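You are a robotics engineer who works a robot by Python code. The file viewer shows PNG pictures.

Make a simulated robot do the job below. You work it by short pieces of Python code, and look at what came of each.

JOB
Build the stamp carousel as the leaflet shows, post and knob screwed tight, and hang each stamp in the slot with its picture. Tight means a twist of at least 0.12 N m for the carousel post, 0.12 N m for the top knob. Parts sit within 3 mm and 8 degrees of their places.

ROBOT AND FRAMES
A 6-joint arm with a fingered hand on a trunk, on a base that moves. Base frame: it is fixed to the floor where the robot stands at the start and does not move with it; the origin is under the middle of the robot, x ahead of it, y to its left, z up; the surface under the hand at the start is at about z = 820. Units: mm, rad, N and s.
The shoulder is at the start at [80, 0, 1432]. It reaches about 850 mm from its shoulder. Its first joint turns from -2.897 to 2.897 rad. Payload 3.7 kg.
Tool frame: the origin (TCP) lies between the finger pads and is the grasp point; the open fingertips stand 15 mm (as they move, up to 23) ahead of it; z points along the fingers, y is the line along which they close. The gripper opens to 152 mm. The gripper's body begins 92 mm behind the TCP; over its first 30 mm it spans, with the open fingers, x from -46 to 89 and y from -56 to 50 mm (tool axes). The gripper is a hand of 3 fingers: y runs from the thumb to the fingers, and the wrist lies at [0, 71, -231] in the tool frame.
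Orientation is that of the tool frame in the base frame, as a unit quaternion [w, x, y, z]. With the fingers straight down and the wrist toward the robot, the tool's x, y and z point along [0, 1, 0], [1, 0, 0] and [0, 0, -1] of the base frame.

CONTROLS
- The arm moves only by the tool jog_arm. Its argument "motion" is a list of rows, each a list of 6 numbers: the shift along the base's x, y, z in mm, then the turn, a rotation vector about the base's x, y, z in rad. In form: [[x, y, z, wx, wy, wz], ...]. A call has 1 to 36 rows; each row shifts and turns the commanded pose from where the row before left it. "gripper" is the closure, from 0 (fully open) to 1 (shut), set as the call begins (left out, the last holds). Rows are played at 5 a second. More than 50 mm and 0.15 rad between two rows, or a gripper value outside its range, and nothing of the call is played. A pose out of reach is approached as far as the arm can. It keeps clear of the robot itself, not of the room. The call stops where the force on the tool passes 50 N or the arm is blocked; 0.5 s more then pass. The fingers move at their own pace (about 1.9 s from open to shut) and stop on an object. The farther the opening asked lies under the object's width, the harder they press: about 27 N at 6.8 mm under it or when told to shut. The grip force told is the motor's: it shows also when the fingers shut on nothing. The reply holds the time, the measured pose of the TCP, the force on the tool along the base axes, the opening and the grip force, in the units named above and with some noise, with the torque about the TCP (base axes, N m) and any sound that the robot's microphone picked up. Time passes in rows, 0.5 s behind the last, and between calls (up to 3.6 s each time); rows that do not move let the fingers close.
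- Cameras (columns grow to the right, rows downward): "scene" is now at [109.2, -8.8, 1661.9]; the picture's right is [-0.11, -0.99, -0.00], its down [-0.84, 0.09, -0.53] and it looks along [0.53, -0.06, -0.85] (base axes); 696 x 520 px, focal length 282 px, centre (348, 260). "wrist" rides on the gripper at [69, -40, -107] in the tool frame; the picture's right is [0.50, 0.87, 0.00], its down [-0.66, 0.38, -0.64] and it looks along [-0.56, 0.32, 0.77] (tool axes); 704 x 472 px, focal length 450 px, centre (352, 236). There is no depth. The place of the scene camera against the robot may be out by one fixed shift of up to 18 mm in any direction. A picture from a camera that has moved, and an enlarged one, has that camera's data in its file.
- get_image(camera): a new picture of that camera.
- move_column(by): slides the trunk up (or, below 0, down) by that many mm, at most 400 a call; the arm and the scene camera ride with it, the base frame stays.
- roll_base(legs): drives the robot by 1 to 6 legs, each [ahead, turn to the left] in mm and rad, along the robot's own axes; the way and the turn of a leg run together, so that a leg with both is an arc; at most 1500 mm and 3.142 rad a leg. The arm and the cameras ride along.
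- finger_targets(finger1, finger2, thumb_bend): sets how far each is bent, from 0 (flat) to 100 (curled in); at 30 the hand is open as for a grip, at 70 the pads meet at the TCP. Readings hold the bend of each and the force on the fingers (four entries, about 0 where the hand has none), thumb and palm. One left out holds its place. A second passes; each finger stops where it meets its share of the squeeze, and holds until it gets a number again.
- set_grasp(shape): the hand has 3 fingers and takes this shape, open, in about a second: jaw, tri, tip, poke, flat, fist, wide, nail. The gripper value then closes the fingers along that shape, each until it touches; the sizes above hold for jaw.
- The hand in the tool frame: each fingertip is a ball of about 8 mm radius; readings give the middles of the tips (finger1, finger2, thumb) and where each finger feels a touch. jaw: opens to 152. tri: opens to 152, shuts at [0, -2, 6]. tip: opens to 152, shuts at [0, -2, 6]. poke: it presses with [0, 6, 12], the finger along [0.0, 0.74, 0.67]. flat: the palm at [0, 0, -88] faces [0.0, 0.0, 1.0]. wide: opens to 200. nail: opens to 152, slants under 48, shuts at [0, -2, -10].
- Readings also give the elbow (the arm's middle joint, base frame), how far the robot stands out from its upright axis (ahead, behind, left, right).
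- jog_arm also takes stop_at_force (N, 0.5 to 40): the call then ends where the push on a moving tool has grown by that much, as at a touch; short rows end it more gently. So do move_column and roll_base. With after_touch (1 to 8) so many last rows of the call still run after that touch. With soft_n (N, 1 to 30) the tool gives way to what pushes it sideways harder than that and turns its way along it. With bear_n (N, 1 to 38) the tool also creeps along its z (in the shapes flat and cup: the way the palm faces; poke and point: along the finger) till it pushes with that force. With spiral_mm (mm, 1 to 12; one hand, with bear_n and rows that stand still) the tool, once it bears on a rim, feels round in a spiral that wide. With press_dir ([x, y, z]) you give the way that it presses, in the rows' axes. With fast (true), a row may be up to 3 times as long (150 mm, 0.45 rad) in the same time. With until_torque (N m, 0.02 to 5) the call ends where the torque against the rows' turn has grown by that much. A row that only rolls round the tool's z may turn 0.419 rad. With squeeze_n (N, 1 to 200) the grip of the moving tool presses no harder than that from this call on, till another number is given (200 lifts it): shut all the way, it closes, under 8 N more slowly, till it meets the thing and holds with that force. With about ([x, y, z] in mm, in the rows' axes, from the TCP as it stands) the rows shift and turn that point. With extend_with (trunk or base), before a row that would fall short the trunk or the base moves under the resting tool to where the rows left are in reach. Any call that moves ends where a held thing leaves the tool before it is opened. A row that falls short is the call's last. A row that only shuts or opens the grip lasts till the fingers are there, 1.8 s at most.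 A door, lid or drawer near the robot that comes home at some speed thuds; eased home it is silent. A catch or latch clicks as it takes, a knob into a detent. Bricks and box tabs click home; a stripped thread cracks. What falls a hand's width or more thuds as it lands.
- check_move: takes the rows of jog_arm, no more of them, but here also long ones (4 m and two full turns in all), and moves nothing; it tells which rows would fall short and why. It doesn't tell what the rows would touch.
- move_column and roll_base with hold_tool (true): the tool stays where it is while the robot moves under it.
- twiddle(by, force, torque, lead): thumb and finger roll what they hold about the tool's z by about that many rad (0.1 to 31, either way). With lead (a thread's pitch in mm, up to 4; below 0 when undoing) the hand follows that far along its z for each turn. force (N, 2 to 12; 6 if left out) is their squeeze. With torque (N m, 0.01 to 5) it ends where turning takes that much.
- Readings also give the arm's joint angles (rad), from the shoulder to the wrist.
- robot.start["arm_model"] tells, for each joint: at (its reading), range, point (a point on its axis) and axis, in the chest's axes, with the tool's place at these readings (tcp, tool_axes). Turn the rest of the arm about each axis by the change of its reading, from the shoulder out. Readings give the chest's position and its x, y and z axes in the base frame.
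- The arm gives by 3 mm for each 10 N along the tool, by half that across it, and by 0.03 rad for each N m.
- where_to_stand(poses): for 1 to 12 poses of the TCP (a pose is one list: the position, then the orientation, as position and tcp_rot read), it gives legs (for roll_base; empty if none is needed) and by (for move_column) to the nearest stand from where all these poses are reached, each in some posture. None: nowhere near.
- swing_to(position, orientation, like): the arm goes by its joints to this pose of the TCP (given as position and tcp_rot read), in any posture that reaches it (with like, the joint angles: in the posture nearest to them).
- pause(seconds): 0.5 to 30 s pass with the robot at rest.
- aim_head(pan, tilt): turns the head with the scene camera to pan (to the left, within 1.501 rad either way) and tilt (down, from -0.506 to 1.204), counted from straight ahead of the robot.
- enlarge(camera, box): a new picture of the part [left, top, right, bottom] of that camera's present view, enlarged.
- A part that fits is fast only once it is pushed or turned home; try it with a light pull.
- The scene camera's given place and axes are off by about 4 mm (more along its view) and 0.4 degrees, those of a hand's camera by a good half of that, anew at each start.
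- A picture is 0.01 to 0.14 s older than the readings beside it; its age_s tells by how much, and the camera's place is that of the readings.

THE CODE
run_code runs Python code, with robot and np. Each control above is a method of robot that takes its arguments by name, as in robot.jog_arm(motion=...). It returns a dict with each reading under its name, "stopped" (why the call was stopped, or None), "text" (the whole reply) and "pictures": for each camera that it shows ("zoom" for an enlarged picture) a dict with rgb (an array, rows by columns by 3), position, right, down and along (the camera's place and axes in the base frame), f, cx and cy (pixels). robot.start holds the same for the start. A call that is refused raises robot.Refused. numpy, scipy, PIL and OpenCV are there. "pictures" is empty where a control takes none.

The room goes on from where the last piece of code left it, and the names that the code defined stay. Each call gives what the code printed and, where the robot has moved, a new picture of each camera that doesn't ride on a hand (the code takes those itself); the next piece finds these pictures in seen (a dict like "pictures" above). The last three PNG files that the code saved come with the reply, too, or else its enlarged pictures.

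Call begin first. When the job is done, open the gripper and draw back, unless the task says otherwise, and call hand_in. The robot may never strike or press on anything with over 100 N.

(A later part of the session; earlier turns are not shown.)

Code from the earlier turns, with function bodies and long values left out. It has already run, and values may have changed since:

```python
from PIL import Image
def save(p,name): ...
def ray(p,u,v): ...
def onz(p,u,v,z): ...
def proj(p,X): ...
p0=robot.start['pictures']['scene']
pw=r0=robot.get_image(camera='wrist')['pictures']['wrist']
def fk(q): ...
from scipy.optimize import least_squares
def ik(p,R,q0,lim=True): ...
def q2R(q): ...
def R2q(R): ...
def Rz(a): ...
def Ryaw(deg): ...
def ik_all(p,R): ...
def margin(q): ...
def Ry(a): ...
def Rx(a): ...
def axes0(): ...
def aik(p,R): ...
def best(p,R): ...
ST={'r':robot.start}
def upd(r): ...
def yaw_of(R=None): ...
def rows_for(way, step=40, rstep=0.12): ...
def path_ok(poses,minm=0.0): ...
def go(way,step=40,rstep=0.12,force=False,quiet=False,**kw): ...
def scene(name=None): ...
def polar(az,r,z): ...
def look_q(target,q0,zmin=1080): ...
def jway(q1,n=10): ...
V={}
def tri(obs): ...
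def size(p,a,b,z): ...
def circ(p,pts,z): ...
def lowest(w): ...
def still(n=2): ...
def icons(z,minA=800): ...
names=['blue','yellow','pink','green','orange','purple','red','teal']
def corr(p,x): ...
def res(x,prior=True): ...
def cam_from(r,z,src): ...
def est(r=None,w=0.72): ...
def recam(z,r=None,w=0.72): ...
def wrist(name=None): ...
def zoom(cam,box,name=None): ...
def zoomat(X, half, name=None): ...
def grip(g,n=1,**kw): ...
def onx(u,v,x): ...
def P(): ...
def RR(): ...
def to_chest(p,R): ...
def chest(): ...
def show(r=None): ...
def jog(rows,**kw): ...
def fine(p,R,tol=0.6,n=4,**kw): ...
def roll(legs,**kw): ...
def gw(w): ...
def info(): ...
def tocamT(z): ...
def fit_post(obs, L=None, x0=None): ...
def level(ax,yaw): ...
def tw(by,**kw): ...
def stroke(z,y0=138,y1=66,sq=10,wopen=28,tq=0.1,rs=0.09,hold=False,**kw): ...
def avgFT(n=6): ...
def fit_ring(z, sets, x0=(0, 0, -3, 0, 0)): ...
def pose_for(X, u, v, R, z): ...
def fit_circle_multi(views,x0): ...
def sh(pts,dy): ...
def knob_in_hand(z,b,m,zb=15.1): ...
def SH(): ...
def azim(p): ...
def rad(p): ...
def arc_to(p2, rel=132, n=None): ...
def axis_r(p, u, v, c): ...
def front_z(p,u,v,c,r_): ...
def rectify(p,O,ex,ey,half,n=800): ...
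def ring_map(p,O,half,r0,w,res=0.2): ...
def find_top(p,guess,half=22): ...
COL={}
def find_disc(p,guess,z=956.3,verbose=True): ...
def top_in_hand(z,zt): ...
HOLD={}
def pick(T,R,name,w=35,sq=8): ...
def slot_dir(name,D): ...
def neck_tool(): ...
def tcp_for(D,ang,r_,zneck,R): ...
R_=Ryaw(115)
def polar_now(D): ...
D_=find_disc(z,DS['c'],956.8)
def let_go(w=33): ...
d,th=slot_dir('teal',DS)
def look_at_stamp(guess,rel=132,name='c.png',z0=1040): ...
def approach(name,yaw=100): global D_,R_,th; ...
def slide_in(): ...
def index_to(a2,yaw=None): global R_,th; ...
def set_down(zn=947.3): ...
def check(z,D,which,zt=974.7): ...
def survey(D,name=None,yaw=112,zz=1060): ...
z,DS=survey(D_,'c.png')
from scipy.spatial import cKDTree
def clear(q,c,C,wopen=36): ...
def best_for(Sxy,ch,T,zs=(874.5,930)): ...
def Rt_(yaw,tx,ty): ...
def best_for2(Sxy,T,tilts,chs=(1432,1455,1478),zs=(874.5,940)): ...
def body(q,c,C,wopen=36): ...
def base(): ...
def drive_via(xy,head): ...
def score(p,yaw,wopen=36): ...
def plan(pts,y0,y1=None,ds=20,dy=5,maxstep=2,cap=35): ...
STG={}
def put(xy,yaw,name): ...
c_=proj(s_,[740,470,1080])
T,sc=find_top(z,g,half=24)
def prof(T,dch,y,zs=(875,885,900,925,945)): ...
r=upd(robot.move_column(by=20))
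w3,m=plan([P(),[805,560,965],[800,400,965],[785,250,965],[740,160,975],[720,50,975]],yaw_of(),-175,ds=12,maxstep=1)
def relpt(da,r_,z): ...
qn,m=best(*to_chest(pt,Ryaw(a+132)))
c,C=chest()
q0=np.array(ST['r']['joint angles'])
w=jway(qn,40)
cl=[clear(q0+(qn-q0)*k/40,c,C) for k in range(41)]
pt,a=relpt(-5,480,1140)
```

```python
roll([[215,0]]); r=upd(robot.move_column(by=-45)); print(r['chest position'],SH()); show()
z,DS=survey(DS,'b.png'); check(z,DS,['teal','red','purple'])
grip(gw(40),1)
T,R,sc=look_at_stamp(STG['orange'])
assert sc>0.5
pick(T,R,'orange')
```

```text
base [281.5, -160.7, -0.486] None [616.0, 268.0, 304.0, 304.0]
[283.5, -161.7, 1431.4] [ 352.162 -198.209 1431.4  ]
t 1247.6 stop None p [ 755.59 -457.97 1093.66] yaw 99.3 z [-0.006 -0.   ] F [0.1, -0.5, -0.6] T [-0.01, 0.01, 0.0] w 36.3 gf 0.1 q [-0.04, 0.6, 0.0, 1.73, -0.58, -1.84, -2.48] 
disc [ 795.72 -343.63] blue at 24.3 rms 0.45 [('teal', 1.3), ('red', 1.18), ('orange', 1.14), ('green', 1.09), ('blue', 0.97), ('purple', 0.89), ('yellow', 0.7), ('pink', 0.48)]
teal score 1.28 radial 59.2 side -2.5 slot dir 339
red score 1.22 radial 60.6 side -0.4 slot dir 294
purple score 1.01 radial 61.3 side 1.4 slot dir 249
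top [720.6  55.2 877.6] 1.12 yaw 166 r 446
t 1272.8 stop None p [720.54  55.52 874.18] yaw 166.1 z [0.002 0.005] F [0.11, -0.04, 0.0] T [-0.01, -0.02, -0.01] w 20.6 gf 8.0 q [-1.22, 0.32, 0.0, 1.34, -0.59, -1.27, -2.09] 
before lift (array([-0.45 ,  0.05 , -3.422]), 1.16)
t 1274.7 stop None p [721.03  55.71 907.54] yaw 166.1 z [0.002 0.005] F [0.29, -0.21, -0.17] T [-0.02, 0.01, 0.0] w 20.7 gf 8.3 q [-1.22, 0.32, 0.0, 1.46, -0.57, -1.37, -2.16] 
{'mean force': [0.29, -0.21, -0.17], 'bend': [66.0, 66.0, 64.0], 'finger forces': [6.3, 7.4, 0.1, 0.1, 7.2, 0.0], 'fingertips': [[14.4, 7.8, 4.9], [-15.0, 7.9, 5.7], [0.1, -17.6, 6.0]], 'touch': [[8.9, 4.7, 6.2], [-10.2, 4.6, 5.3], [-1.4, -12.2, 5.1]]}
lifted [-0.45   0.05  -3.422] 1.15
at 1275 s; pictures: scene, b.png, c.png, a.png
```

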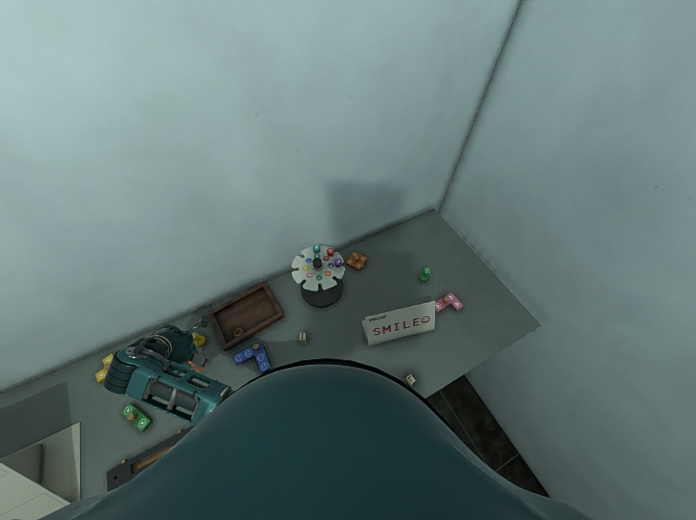

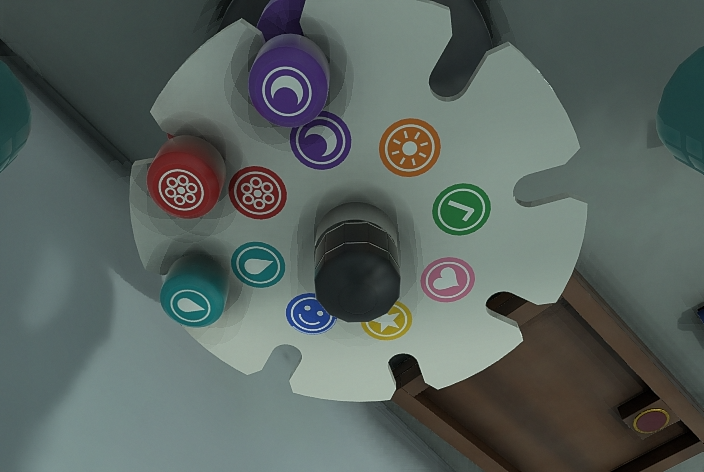

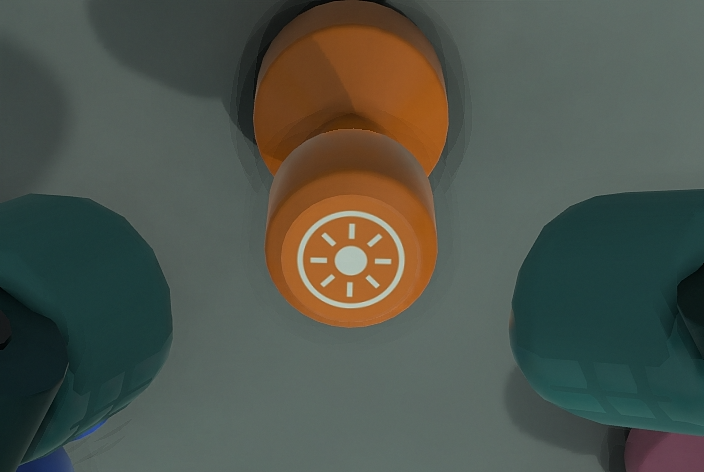

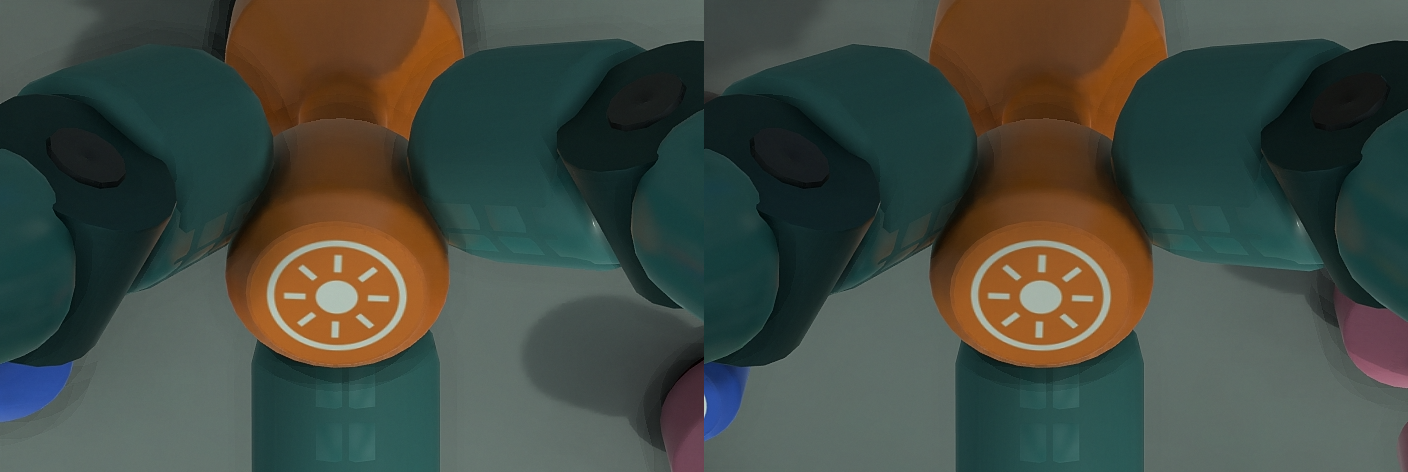

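```python
def hang(name,done):
    global DS
    assert approach(name)
    assert slide_in()
    assert index_to(251)
    set_down(); zoom('wrist',[230,80,480,330],'b.png')
    let_go(31)
    z,DS=survey(D_,'c.png'); check(z,DS,done+[name]); return z
z=hang('orange',['teal','red','purple'])
```

```text
disc [ 795.58 -343.99] blue at 24.3 rms 0.41 [('teal', 1.16), ('orange', 1.11), ('red', 1.02), ('purple', 0.82)]
in hand [-0.45  -0.25  -3.422] 1.13 was [-0.45   0.05  -3.422]
slot at 204.3
(87.31, 204.75, 954.06)
in (58.44, 204.25, 953.91)
indexed (60.67, 250.89, 952.32)
down (60.3, 250.58, 947.81)
t 1296.5 stop None p [ 775.2  -400.53  971.91] yaw 99.6 z [0.007 0.004] F [0.28, 0.38, -0.01] T [-0.02, -0.01, -0.02] w 19.4 gf 7.5 q [-0.18, 0.43, 0.0, 1.52, -0.6, -1.58, -2.17] 
{'mean force': [-0.09, -0.23, 0.31], 'bend': [62.0, 62.0, 62.0], 'finger forces': [0.0, 0.4, 0.1, 0.0, 0.0, 0.0], 'fingertips': [[20.0, 12.1, 5.4], [-20.2, 11.6, 6.2], [0.5, -22.9, 5.6]]}
disc [ 795.93 -343.99] blue at 69.3 rms 0.32 [('red', 1.19), ('green', 1.17), ('orange', 1.1), ('teal', 1.09), ('yellow', 1.02), ('purple', 0.95), ('blue', 0.92), ('pink', 0.51)]
teal score 1.28 radial 58.6 side -1.5 slot dir 24
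red score 1.16 radial 58.9 side -0.5 slot dir 339
purple score 0.96 radial 60.4 side -0.0 slot dir 294
orange score 1.13 radial 61.6 side 1.7 slot dir 249
at 1306 s; pictures: scene, a.png, b.png, c.png
```

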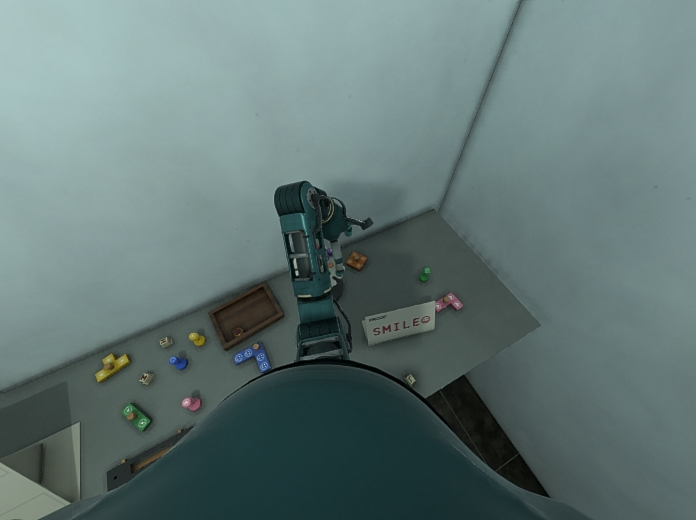

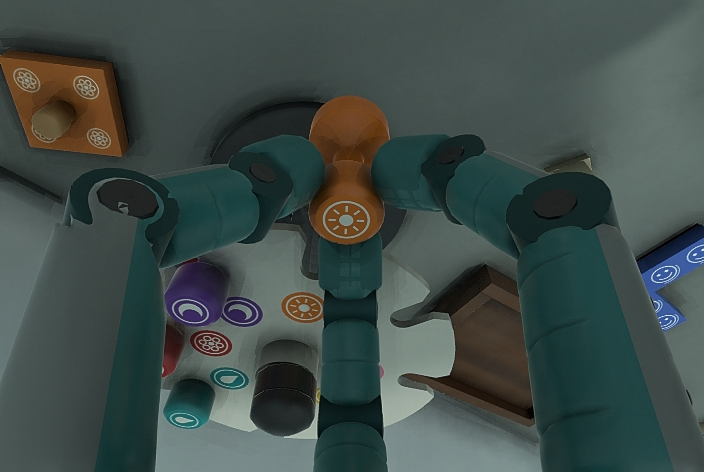

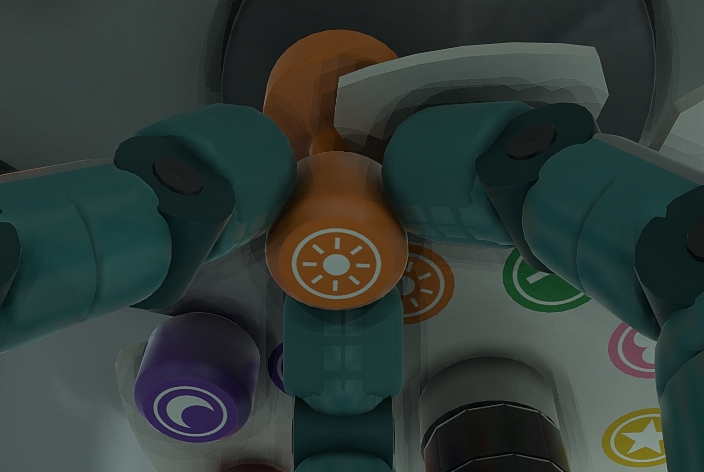

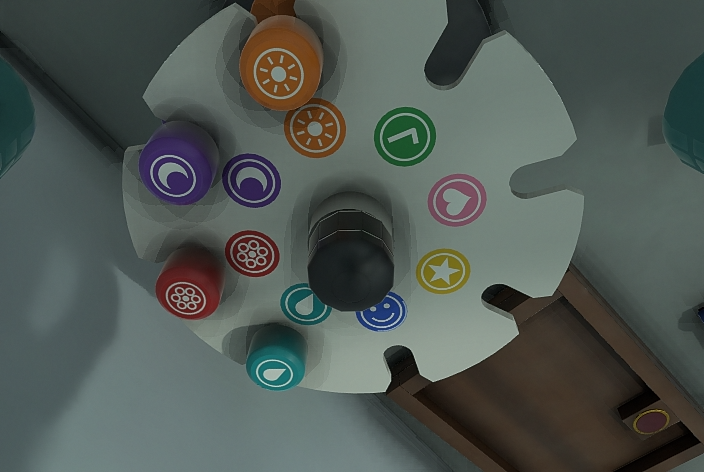

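```python
grip(gw(100),1)
go(arc_to([640,-640,1050],rel=140),quiet=True)
r=upd(robot.move_column(by=-45)); show(); upd(robot.pause(seconds=0.5))
G1=wrist('a.png')
go((np.array([665,-690,975]),Ryaw(62))); upd(robot.pause(seconds=0.5)); G2=wrist('b.png')
g=np.array([664,-665,877.6]); z=zoomat(g,30,'c.png'); T,sc=find_top(z,g,half=28); print(T,sc)
```

```text
t 1311.3 stop None p [ 640.16 -638.78 1004.67] yaw 83.0 z [-0.003 -0.001] F [-1.2, -0.2, 0.2] T [0.0, 0.02, 0.03] w 100.4 gf 0.2 q [0.4, 0.64, 0.0, 1.46, -0.48, -1.57, -2.48] 
t 1313.2 stop None p [ 665.64 -689.82  973.47] yaw 62.0 z [0.002 0.   ] F [0.0, 0.6, 0.5] T [0.01, 0.06, 0.03] w 100.4 gf 0.0 q [0.4, 0.89, 0.0, 0.84, -0.64, -1.44, -1.98] 
[ 665.95 -664.85  877.6 ] 1.17
at 1314 s; pictures: scene, a.png, b.png, c.png
```

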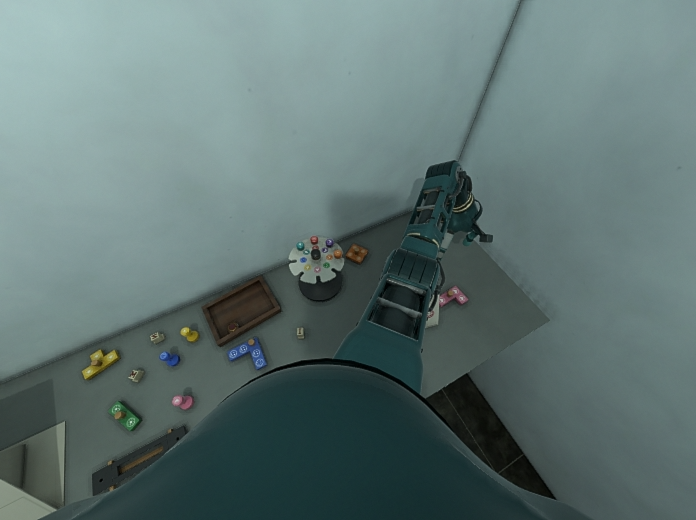

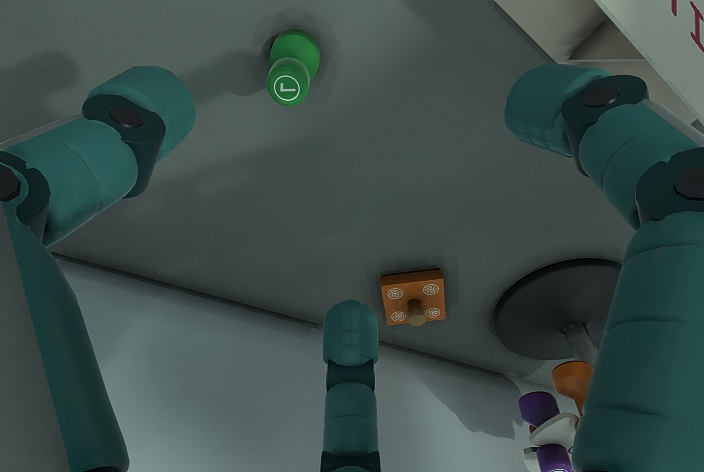

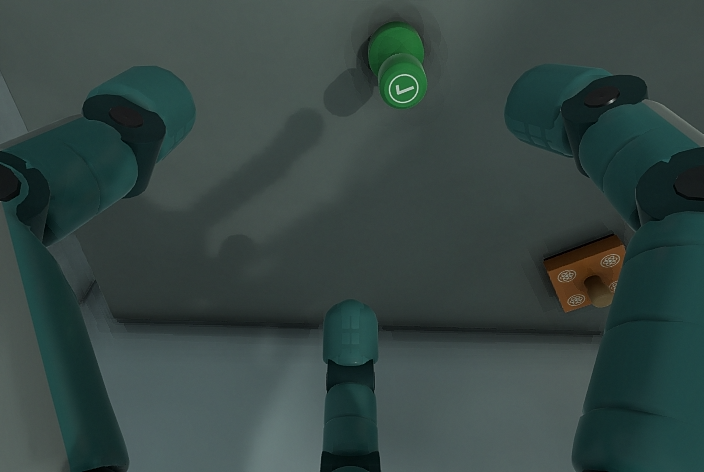

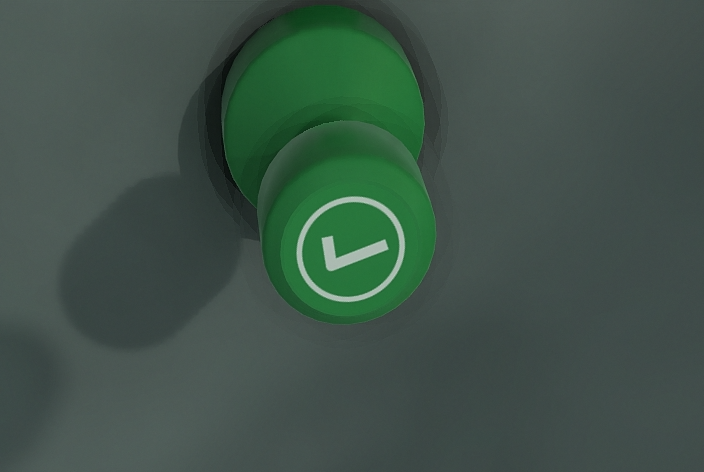

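```python
X,e=tri([(V['r2'],162,183),(p0,448.5,241)]); print('top left',X,e)
for z_ in (X[2]-10,X[2],X[2]+10): print('top right',onz(r0,432,288,z_))
print('bottom',onz(r0,385,193,822),onz(r0,583,35,822))
A=onz(r0,432,288,X[2]); Bq=onz(r0,385,193,822); A2=X; B2=onz(r0,583,35,822)
CPT=np.array([(Bq*(1-s)+B2*s)*(1-t)+(A*(1-s)+A2*s)*t for s in np.linspace(0,1,25) for t in np.linspace(0,1,12)]); T2_=cKDTree(CPT)
c,C=chest()
for y in range(55,111,8):
    q,mg=best(*to_chest([T[0],T[1],874.5],Ryaw(y)))
    if mg>0:
        b=body(q,c,C); d=[T2_.query(x[0])[0]-x[1] for x in b]; print(y,round(mg,2),round(q[3],2),round(min(d)),b[int(np.argmin(d))][2])
```

```text
top left [ 620.703 -398.486  904.489] [2.56, 2.56]
top right [ 570.803 -618.071  894.489]
top right [ 563.259 -610.191  904.489]
top right [ 555.714 -602.31   914.489]
bottom [ 504.169 -588.839  822.   ] [ 556.811 -387.709  822.   ]
63 0.47 0.51 60 finger
71 0.62 0.66 56 finger
79 0.72 0.76 52 finger
87 0.74 0.83 50 finger
95 0.56 0.89 50 finger
103 0.38 0.93 51 finger
at 1314 s; pictures: none, as the robot has not moved
```

```python
R=Ryaw(76); grip(gw(40),2)
go((np.array([T[0],T[1],930]),R),quiet=True); upd(robot.pause(seconds=0.5)); z=zoomat(T,30); T,sc=find_top(z,T,half=24); print(T,sc)
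assert sc>0.5 and pick(T,R,'green')
go((P()*[1,1,0]+[0,0,990],RR()),step=25,quiet=True)
r=upd(robot.move_column(by=45)); show()
z=hang('green',['teal','red','purple','orange'])
```

```text
[ 665.4 -664.7  877.6] 1.14
t 1327.2 stop None p [ 666.27 -664.88  874.78] yaw 75.9 z [ 0.003 -0.009] F [-0.25, -0.07, 0.05] T [-0.01, 0.0, 0.01] w 19.4 gf 7.8 q [0.39, 0.74, 0.0, 0.75, -0.62, -1.11, -2.03] 
before lift (array([ 0.25 ,  2.35 , -2.818]), 1.12)
t 1329.1 stop None p [ 665.76 -665.03  908.19] yaw 76.0 z [ 0.003 -0.009] F [-0.01, -0.13, -0.1] T [0.01, 0.0, -0.02] w 19.4 gf 8.2 q [0.39, 0.72, 0.0, 0.92, -0.58, -1.24, -2.12] 
{'mean force': [-0.01, -0.13, -0.1], 'bend': [65.0, 65.0, 65.0], 'finger forces': [7.4, 6.6, 0.0, 0.0, 6.2, 0.0], 'fingertips': [[14.8, 9.0, 6.0], [-15.1, 9.5, 6.3], [0.0, -16.3, 5.3]], 'touch': [[9.8, 7.3, 6.1], [-10.0, 6.8, 6.0], [-0.2, -10.4, 5.4]]}
lifted [ 0.25   2.35  -2.818] 1.11
t 1331.5 stop None p [ 665.53 -664.09 1033.56] yaw 75.9 z [ 0.002 -0.008] F [-0.5, 0.1, -0.4] T [-0.02, 0.01, 0.03] w 19.4 gf 8.3 q [0.39, 0.75, 0.0, 1.19, -0.55, -1.49, -2.28] 
disc [ 795.78 -343.54] blue at 69.0 rms 0.68 [('orange', 0.97), ('red', 0.93), ('green', 0.87), ('purple', 0.73)]
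in hand [ 0.25   2.35  -2.818] 1.13 was [ 0.25   2.35  -2.818]
Traceback (most recent call last):
  File "code119", line 7, in <module>
    z=hang('green',['teal','red','purple','orange'])
  File "code116", line 4, in hang
    assert approach(name)
           ~~~~~~~~^^^^^^
AssertionError
at 1339 s; pictures: scene, a.png
```

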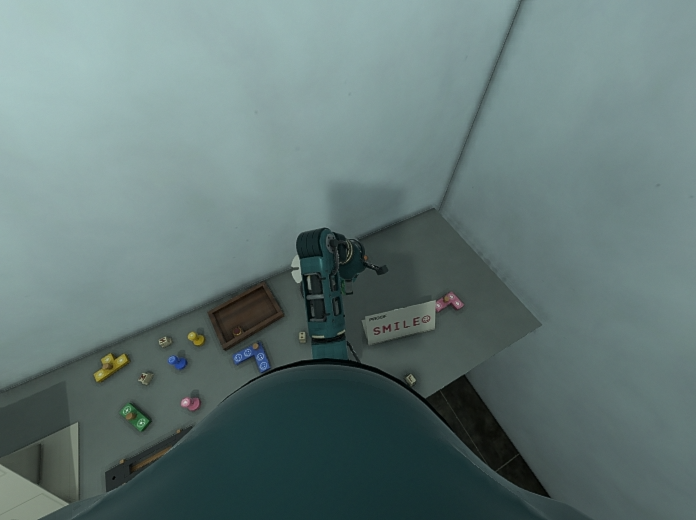

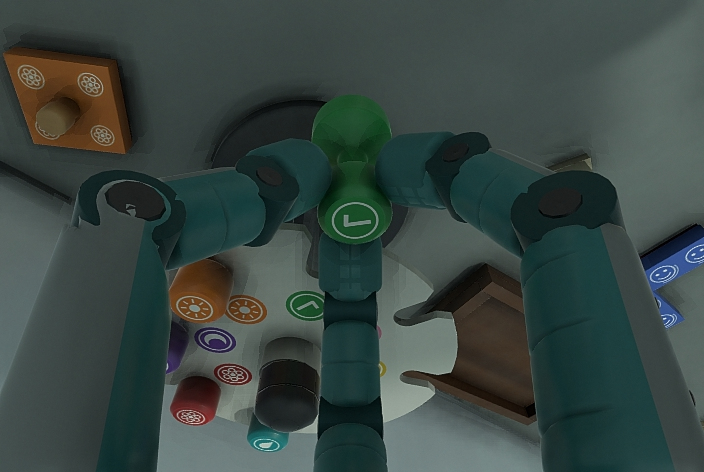

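```python
def approach(name,yaw=100):
    global D_,R_,th
    d,th=slot_dir(name,DS); R_=Ryaw(yaw)
    go((P()*[1,1,0]+[0,0,1050],RR()),step=25,quiet=True); p=tcp_for(DS,th,112,1026,R_)
    go(arc_to(p,rel=yaw-azim(p)),step=30,quiet=True)
    go((tcp_for(DS,th,106,954,R_),R_),step=10,stop_at_force=3,quiet=True)
    if ST['r']['stopped']: return False
    upd(robot.pause(seconds=0.5))
    z=zoomat([*DS['c'],956],55); D_=find_disc(z,DS['c'],956.8); wrist('a.png')
    b=zoom('wrist',[250,120,455,280]); t,sc=top_in_hand(b,HOLD['zt']); print('in hand',t,sc,'was',HOLD['top']); HOLD['top']=t
    if D_ is None or D_['rms']>1.0 or np.linalg.norm(D_['c']-DS['c'])>1.8 or abs((D_['a']-DS['a']+180)%360-180)>2: return False
    D_['c']=(D_['c']+DS['c'])/2
    d,th=slot_dir(name,D_); print('slot at',round(th,1)); return True
def finish(name,done):
    global DS
    assert slide_in()
    assert index_to(252.5)
    set_down(); zoom('wrist',[230,80,480,330],'b.png')
    let_go(31)
    z,DS=survey(D_,'c.png'); check(z,DS,done+[name]); return z
def hang(name,done):
    assert approach(name); return finish(name,done)
d,th=slot_dir('green',D_); print(th)
z=finish('green',['teal','red','purple','orange'])
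```

```text
204.01990736888365
(87.06, 203.26, 953.32)
in (60.18, 204.53, 953.39)
indexed (59.92, 251.4, 951.8)
down (60.49, 252.09, 948.57)
t 1351.1 stop None p [ 777.44 -402.28  973.13] yaw 99.9 z [ 0.003 -0.007] F [-0.06, 0.45, -0.36] T [0.02, 0.01, -0.01] w 19.2 gf 7.7 q [-0.18, 0.44, 0.0, 1.52, -0.61, -1.59, -2.19] 
{'mean force': [0.04, -0.07, 0.14], 'bend': [62.0, 62.0, 62.0], 'finger forces': [0.1, 0.0, 0.0, 0.0, 0.0, 0.1], 'fingertips': [[20.3, 12.4, 5.6], [-20.8, 11.6, 6.7], [-0.3, -22.9, 6.0]]}
disc [ 795.52 -344.27] blue at 114.8 rms 0.27 [('yellow', 1.07), ('orange', 1.01), ('red', 1.0), ('green', 0.99), ('purple', 0.97), ('teal', 0.91), ('pink', 0.5)]
teal score 1.24 radial 58.8 side -0.9 slot dir 70
red score 1.23 radial 58.1 side 0.4 slot dir 25
purple score 0.91 radial 58.8 side -0.4 slot dir 340
orange score 1.01 radial 60.8 side 0.3 slot dir 295
green score 1.17 radial 59.6 side 1.7 slot dir 250
at 1361 s; pictures: scene, b.png, c.png
```

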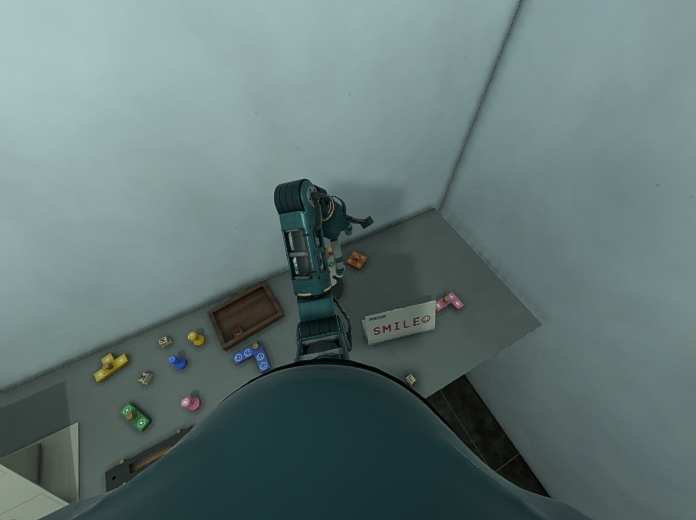

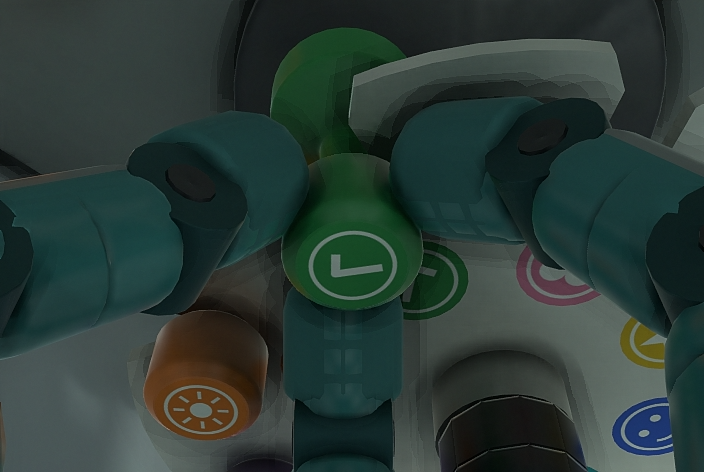

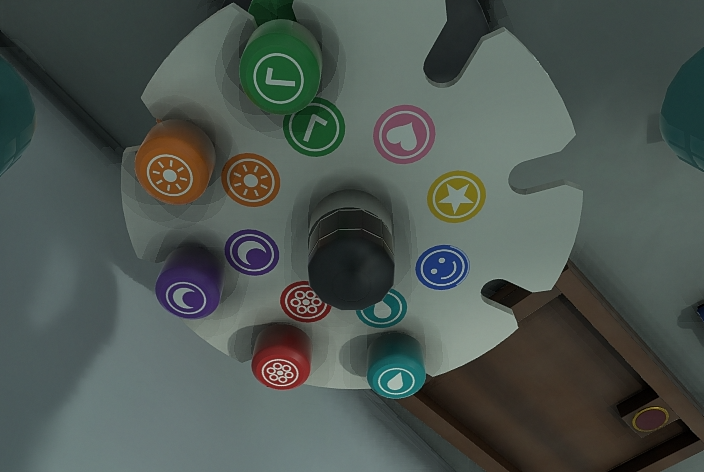

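```python
grip(gw(40),1)
T,R,sc=look_at_stamp([640,102],name='d.png')
assert sc>0.3
assert pick(T,R,'pink')
z=hang('pink',['teal','red','purple','orange','green'])
```

```text
top [637.15 101.05 877.6 ] 0.43 yaw 178 r 416
t 1383.3 stop None p [637.89 100.3  874.95] yaw 178.4 z [-0.002  0.002] F [-0.06, -0.05, -0.3] T [0.0, -0.02, -0.02] w 19.0 gf 8.0 q [-1.44, 0.21, 0.0, 1.51, -0.58, -1.33, -2.14] 
before lift (array([ 1.15 ,  1.45 , -2.646]), 0.4)
t 1385.2 stop None p [637.23 102.05 907.72] yaw 178.4 z [-0.003  0.004] F [0.0, 0.04, -0.21] T [0.0, 0.03, -0.01] w 19.0 gf 8.0 q [-1.44, 0.22, 0.0, 1.62, -0.56, -1.43, -2.2] 
{'mean force': [0.0, 0.04, -0.21], 'bend': [65.0, 66.0, 65.0], 'finger forces': [6.5, 7.2, 0.0, 0.0, 6.7, 0.0], 'fingertips': [[16.2, 9.4, 5.8], [-14.7, 7.9, 6.4], [0.2, -15.7, 6.6]], 'touch': [[10.2, 7.7, 6.4], [-8.6, 6.1, 6.7], [0.3, -10.1, 5.6]]}
lifted [ 1.15   1.55  -2.646] 0.41
disc [ 787.43 -345.  ] blue at 127.4 rms 5.65 [('green', 0.92), ('orange', 0.87), ('purple', 0.8), ('pink', 0.25), ('teal', 0.22)]
in hand [ 0.85   1.25  -2.646] 0.41 was [ 1.15   1.55  -2.646]
Traceback (most recent call last):
  File "code121", line 6, in <module>
    z=hang('pink',['teal','red','purple','orange','green'])
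  File "code120", line 23, in hang
    assert approach(name); return finish(name,done)
           ~~~~~~~~^^^^^^
AssertionError
at 1395 s; pictures: scene, d.png, a.png
```

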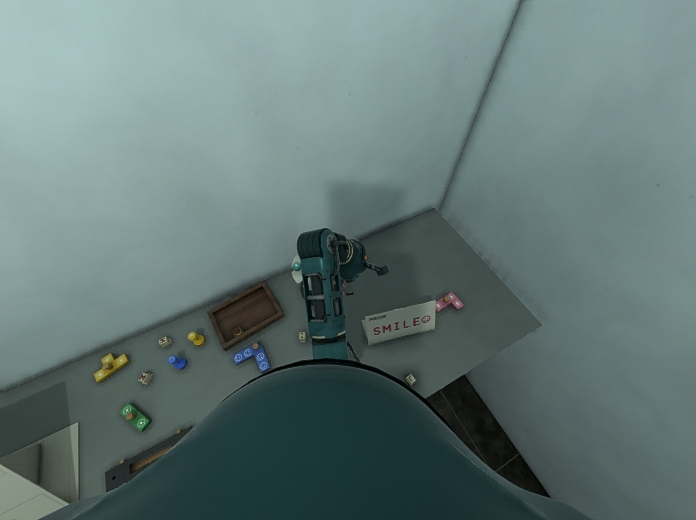

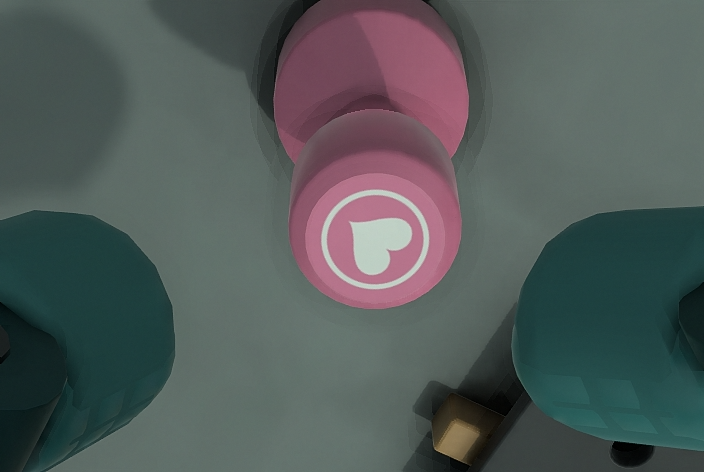

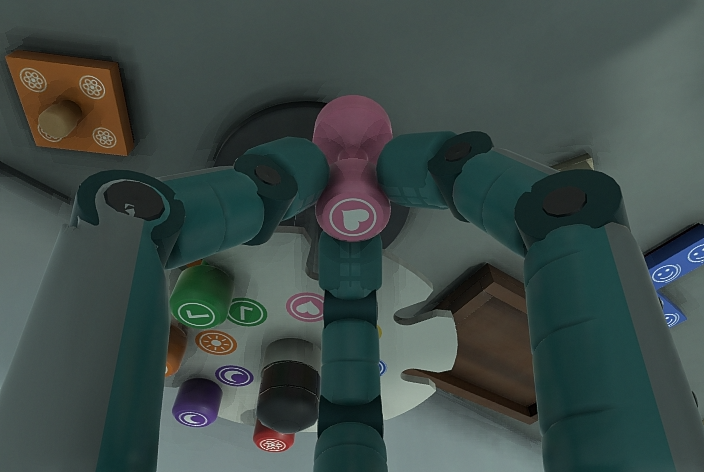

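```python
def find_disc(p,guess,z=956.8,verbose=True,raw=False):
    O=np.array([guess[0],guess[1],z]); im,s,g=ring_map(p,O,62,7.5,0.95,0.2); pts=[]; s=s.copy(); G=np.meshgrid(g,g)
    for it in range(16):
        i,j=np.unravel_index(np.argmax(s),s.shape); sc=s[i,j]
        if sc<0.22: break
        rr=np.hypot(G[0]-g[j],G[1]-g[i]); s[rr<12]=0
        c=np.median(im[(rr>8.5)&(rr<9.2)],0); c=c/c.sum(); d={k:np.linalg.norm(c-COL[nm]) for k,nm in enumerate(names)}; k=min(d,key=d.get)
        if d[k]<0.07 and abs(np.hypot(g[j],g[i])-37)<7 and k not in [q[0] for q in pts] and (sc>0.45 or names[k]=='pink'): pts.append((k,O[0]+g[j],O[1]+g[i],sc))
    while True:
        if len(pts)<2: print('icons',pts); return None
        def f(x): return np.array([[x[0]+37.05*np.cos(x[2]+k*np.pi/4)-X,x[1]+37.05*np.sin(x[2]+k*np.pi/4)-Y] for k,X,Y,_ in pts]).ravel()
        a0=np.arctan2(pts[0][2]-O[1],pts[0][1]-O[0])-pts[0][0]*np.pi/4
        sl=least_squares(f,[O[0],O[1],a0]); rms=np.sqrt(np.mean(sl.fun**2)); e=np.linalg.norm(sl.fun.reshape(-1,2),axis=1)
        if e.max()>2.5 and len(pts)>3: pts.pop(int(np.argmax(e)))
        else: break
    if verbose: print('disc',sl.x[:2].round(2),'blue at %.1f'%(np.degrees(sl.x[2])%360),'rms %.2f'%rms,[(names[k],round(float(sc),2)) for k,_,_,sc in pts])
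    return dict(c=sl.x[:2],a=np.degrees(sl.x[2])%360,rms=rms,n=len(pts),pts=pts,z=z)
zz=zoomat([*DS['c'],956],55); D_=find_disc(zz,DS['c'])
assert np.linalg.norm(D_['c']-DS['c'])<1.8 and abs(D_['a']-DS['a'])<2
D_['c']=(D_['c']+DS['c'])/2; d,th=slot_dir('pink',D_); print(th)
z=finish('pink',['teal','red','purple','orange','green'])
```

```text
disc [ 795.62 -343.88] blue at 114.5 rms 0.56 [('green', 0.91), ('orange', 0.85), ('purple', 0.79), ('pink', 0.24)]
204.5110203159918
(87.49, 204.33, 953.14)
in (59.57, 205.29, 953.55)
indexed (61.92, 252.41, 952.25)
down (58.85, 252.38, 948.64)
t 1405.6 stop None p [ 778.43 -400.63  973.51] yaw 100.0 z [0.004 0.006] F [-0.14, -0.79, 0.01] T [-0.02, -0.02, 0.02] w 19.1 gf 5.5 q [-0.18, 0.45, 0.0, 1.53, -0.6, -1.59, -2.19] 
{'mean force': [-0.08, -0.16, 0.03], 'bend': [62.0, 62.0, 62.0], 'finger forces': [0.1, 0.0, 0.1, 0.1, 0.0, 0.0], 'fingertips': [[20.9, 12.0, 6.0], [-19.6, 11.9, 6.1], [0.3, -24.4, 6.0]]}
disc [ 795.   -344.39] blue at 161.3 rms 0.17 [('teal', 1.29), ('green', 1.1), ('yellow', 1.08), ('orange', 1.04), ('red', 0.91), ('purple', 0.81), ('pink', 0.42)]
teal score 1.27 radial 59.0 side -0.5 slot dir 116
red score 1.34 radial 58.5 side 1.1 slot dir 71
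purple score 1.12 radial 58.6 side 0.5 slot dir 26
orange score 1.0 radial 59.9 side -0.0 slot dir 341
green score 1.2 radial 59.4 side 0.5 slot dir 296
pink score 0.5 radial 59.7 side -0.3 slot dir 251
at 1416 s; pictures: scene, b.png, c.png
```

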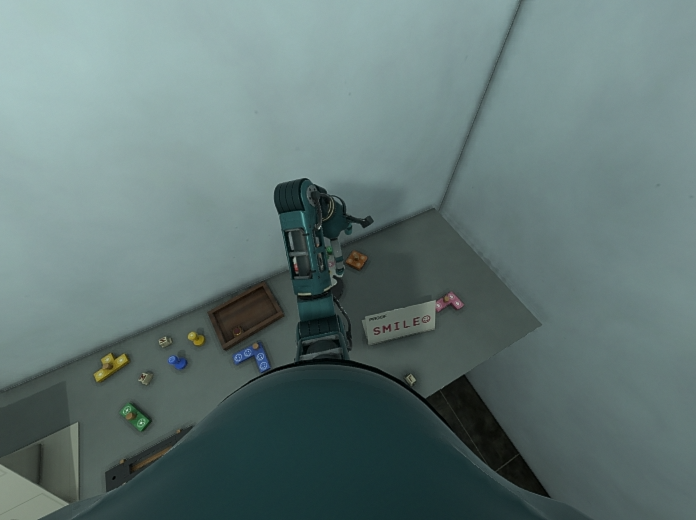

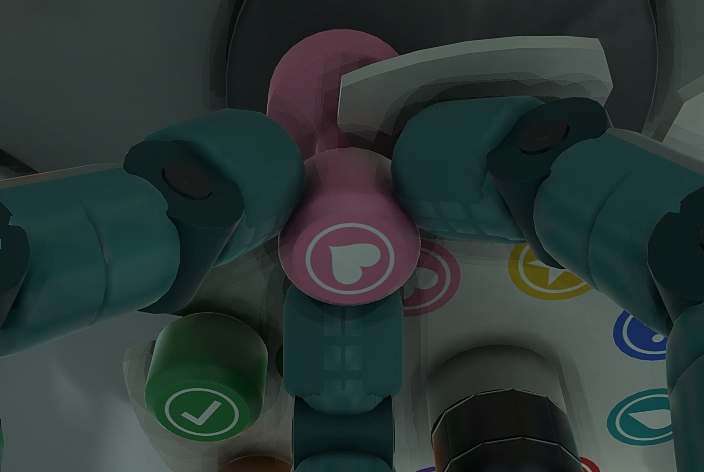

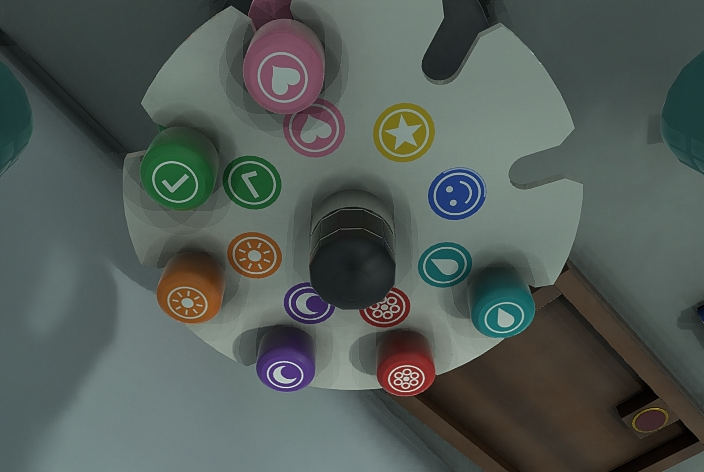

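```python
grip(gw(40),1)
T,R,sc=look_at_stamp(STG['yellow']+[-3,2,0],name='d.png')
assert sc>0.5
assert pick(T,R,'yellow')
z=hang('yellow',['teal','red','purple','orange','green','pink'])
```

```text
top [802.4  51.7 877.6] 1.17 yaw 161 r 515
t 1435.9 stop None p [803.    51.98 874.54] yaw 160.9 z [-0.     0.002] F [-0.24, 0.2, 0.19] T [-0.03, 0.0, -0.02] w 18.0 gf 5.4 q [-1.11, 0.56, 0.0, 0.95, -0.61, -1.14, -2.03] 
before lift (array([ 0.05 ,  1.75 , -3.064]), 1.24)
t 1437.8 stop None p [803.62  51.05 907.6 ] yaw 160.9 z [-0.003 -0.006] F [-0.33, -0.17, -0.14] T [0.04, 0.04, 0.05] w 18.3 gf 5.1 q [-1.11, 0.55, 0.0, 1.09, -0.59, -1.25, -2.12] 
{'mean force': [-0.33, -0.17, -0.14], 'bend': [65.0, 65.0, 66.0], 'finger forces': [4.5, 5.1, 0.1, 0.0, 5.1, 0.0], 'fingertips': [[15.1, 9.2, 5.3], [-16.5, 8.5, 6.4], [-0.4, -16.5, 6.0]], 'touch': [[9.1, 7.1, 5.4], [-9.8, 6.9, 6.2], [0.9, -9.9, 6.5]]}
lifted [ 0.05   1.75  -3.064] 1.25
disc [ 796.65 -343.54] blue at 161.3 rms 0.11 [('orange', 1.12), ('green', 1.08), ('yellow', 0.77), ('pink', 0.38)]
in hand [-0.05   1.95  -3.064] 1.23 was [ 0.05   1.75  -3.064]
Traceback (most recent call last):
  File "code123", line 6, in <module>
    z=hang('yellow',['teal','red','purple','orange','green','pink'])
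  File "code120", line 23, in hang
    assert approach(name); return finish(name,done)
           ~~~~~~~~^^^^^^
AssertionError
at 1448 s; pictures: scene, d.png, a.png
```

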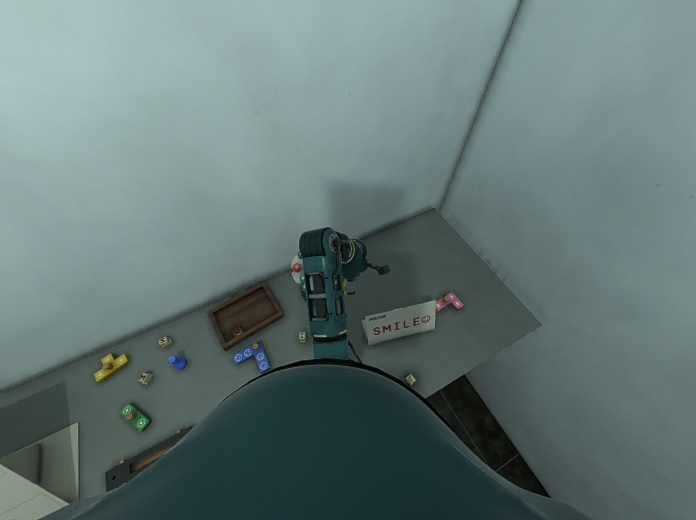

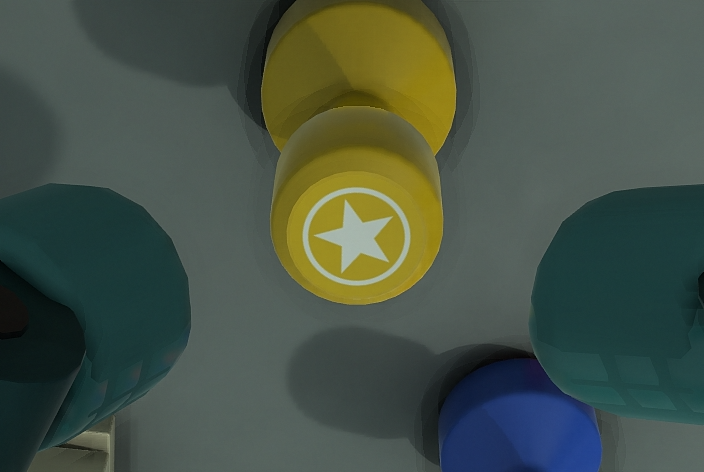

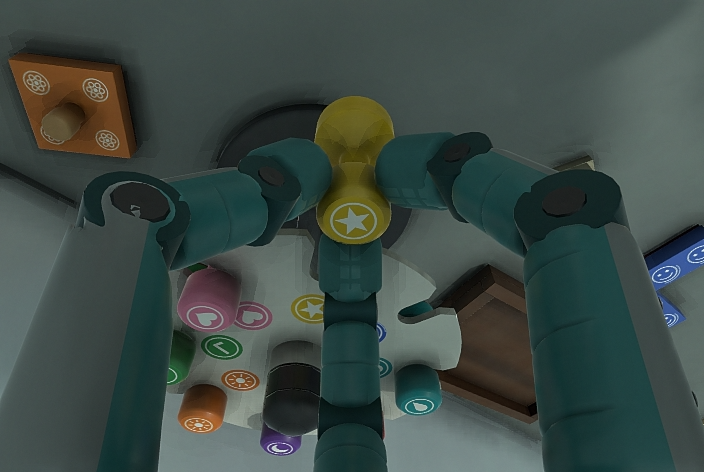

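```python
D_['c']=(D_['c']+DS['c'])/2; d,th=slot_dir('yellow',D_); print(th,D_['c'])
z=finish('yellow',['teal','red','purple','orange','green','pink'])
```

```text
206.28974059565158 [ 795.824 -343.969]
(87.07, 207.18, 953.54)
in (59.83, 206.18, 953.07)
indexed (60.38, 251.82, 951.76)
down (60.29, 251.42, 947.81)
t 1459.8 stop None p [ 776.81 -402.25  972.32] yaw 100.0 z [-0.001 -0.001] F [0.21, 0.28, -0.25] T [0.01, 0.02, 0.01] w 18.5 gf 5.7 q [-0.18, 0.44, 0.0, 1.52, -0.6, -1.59, -2.19] 
{'mean force': [0.06, -0.01, 0.0], 'bend': [62.0, 62.0, 62.0], 'finger forces': [0.0, 0.0, 0.1, 0.1, 0.1, 0.1], 'fingertips': [[20.4, 11.9, 6.6], [-19.5, 11.7, 5.9], [-0.3, -23.5, 6.5]]}
disc [ 795.73 -344.57] blue at 205.8 rms 0.16 [('teal', 1.25), ('red', 1.22), ('green', 1.15), ('yellow', 1.01), ('orange', 0.86), ('purple', 0.74), ('pink', 0.47)]
teal score 1.32 radial 59.5 side -0.2 slot dir 161
red score 1.3 radial 58.8 side 1.5 slot dir 116
purple score 1.13 radial 58.6 side 1.0 slot dir 71
orange score 1.03 radial 59.8 side 0.4 slot dir 26
green score 1.17 radial 58.9 side 0.5 slot dir 341
pink score 0.52 radial 59.4 side -0.8 slot dir 296
yellow score 1.09 radial 60.0 side -0.4 slot dir 251
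at 1470 s; pictures: scene, b.png, c.png
```

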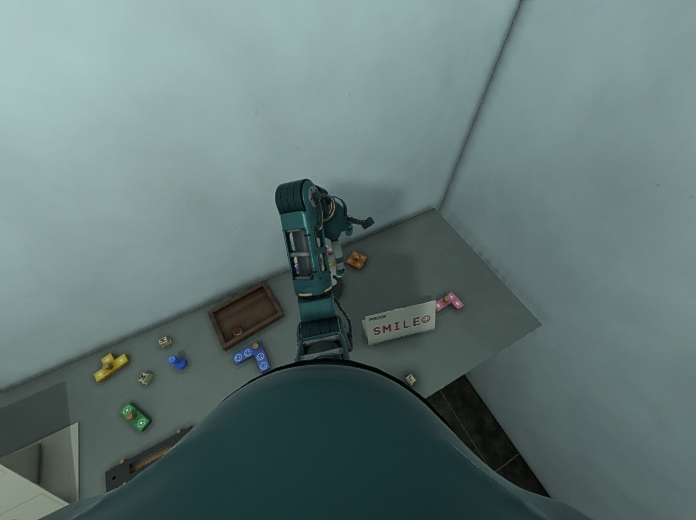

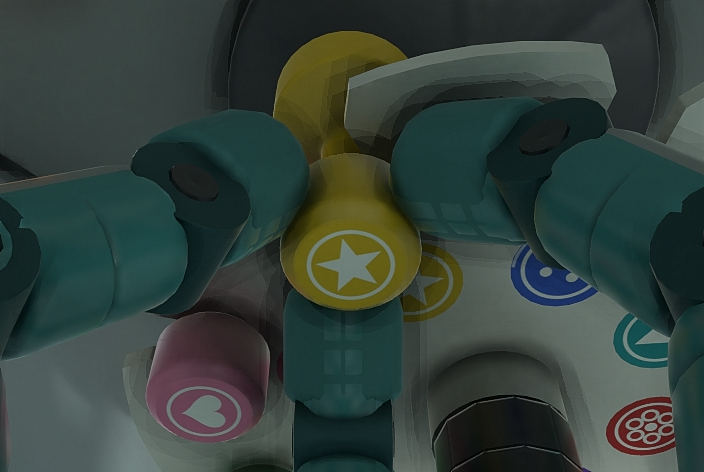

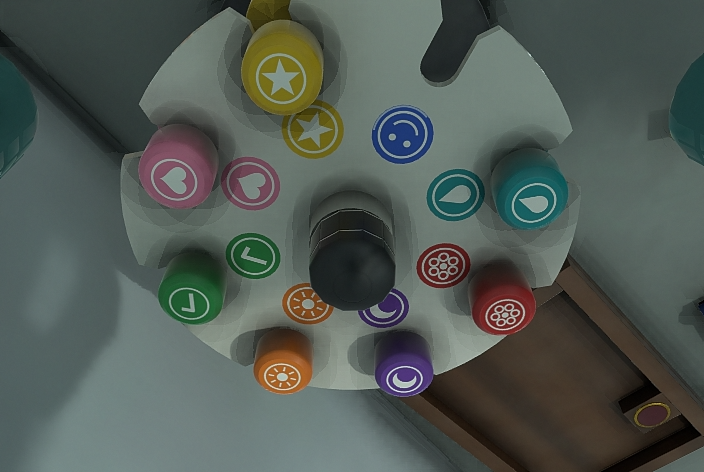

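```python
def pick(T,R,name,w=35,sq=8,zg=874.5):
    grip(gw(w),5)
    go((np.array([T[0],T[1],900]),R),step=15,stop_at_force=3,quiet=True); fine([T[0],T[1],897],R,tol=0.7,n=2)
    go((np.array([T[0],T[1],zg]),R),step=10,stop_at_force=2.5,quiet=True)
    if ST['r']['stopped']: return False
    e=fine([T[0],T[1],zg],R,tol=0.8,n=2)
    grip(1.0,8,squeeze_n=5); grip(1.0,4,squeeze_n=sq); show()
    zt=P()[2]-877.6; HOLD['zt']=zt
    a=zoom('wrist',[250,120,455,280]); print('before lift',top_in_hand(a,zt))
    jog([[0,0,3]]*3+[[0,0,8]]*3+[[0]*6]*3); show(); info()
    b=zoom('wrist',[250,120,455,280]); HOLD['top'],sc=top_in_hand(b,zt); print('lifted',HOLD['top'],sc)
    Image.fromarray(np.hstack([a['rgb'],b['rgb']])).save('e.png'); return True
grip(gw(40),1)
T,R,sc=look_at_stamp(STG['blue']+[-1,3,0],name='d.png')
assert sc>0.5
assert pick(T,R,'blue',zg=875.8)
ok=approach('blue'); print(ok)
```

```text
top [760.8 113.5 877.6] 1.03 yaw 169 r 514
t 1491.6 stop None p [761.11 114.18 875.35] yaw 169.1 z [-0.     0.007] F [0.17, 0.16, 0.16] T [-0.01, -0.01, -0.01] w 19.0 gf 8.0 q [-1.25, 0.56, 0.0, 0.96, -0.61, -1.14, -2.03] 
before lift (array([ 0.25 ,  2.15 , -2.249]), 1.03)
t 1493.5 stop None p [760.27 114.65 908.59] yaw 169.1 z [-0.001  0.007] F [0.04, -0.23, 0.18] T [0.04, 0.02, -0.01] w 19.0 gf 7.9 q [-1.25, 0.54, 0.0, 1.12, -0.58, -1.26, -2.12] 
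{'mean force': [0.04, -0.23, 0.18], 'bend': [65.0, 65.0, 65.0], 'finger forces': [7.1, 6.6, 0.0, 0.0, 6.8, 0.0], 'fingertips': [[14.8, 8.5, 6.0], [-15.1, 9.4, 4.5], [-0.2, -16.4, 6.0]], 'touch': [[10.1, 7.5, 5.6], [-10.7, 5.8, 5.8], [1.4, -10.0, 6.1]]}
lifted [ 0.15   2.15  -2.249] 1.03
disc [ 796.22 -344.31] blue at 205.8 rms 0.03 [('green', 1.15), ('yellow', 0.9), ('blue', 0.61), ('pink', 0.48)]
in hand [-0.45   2.05  -2.249] 1.09 was [ 0.15   2.15  -2.249]
slot at 205.8
True
at 1504 s; pictures: scene, d.png, e.png, a.png
```

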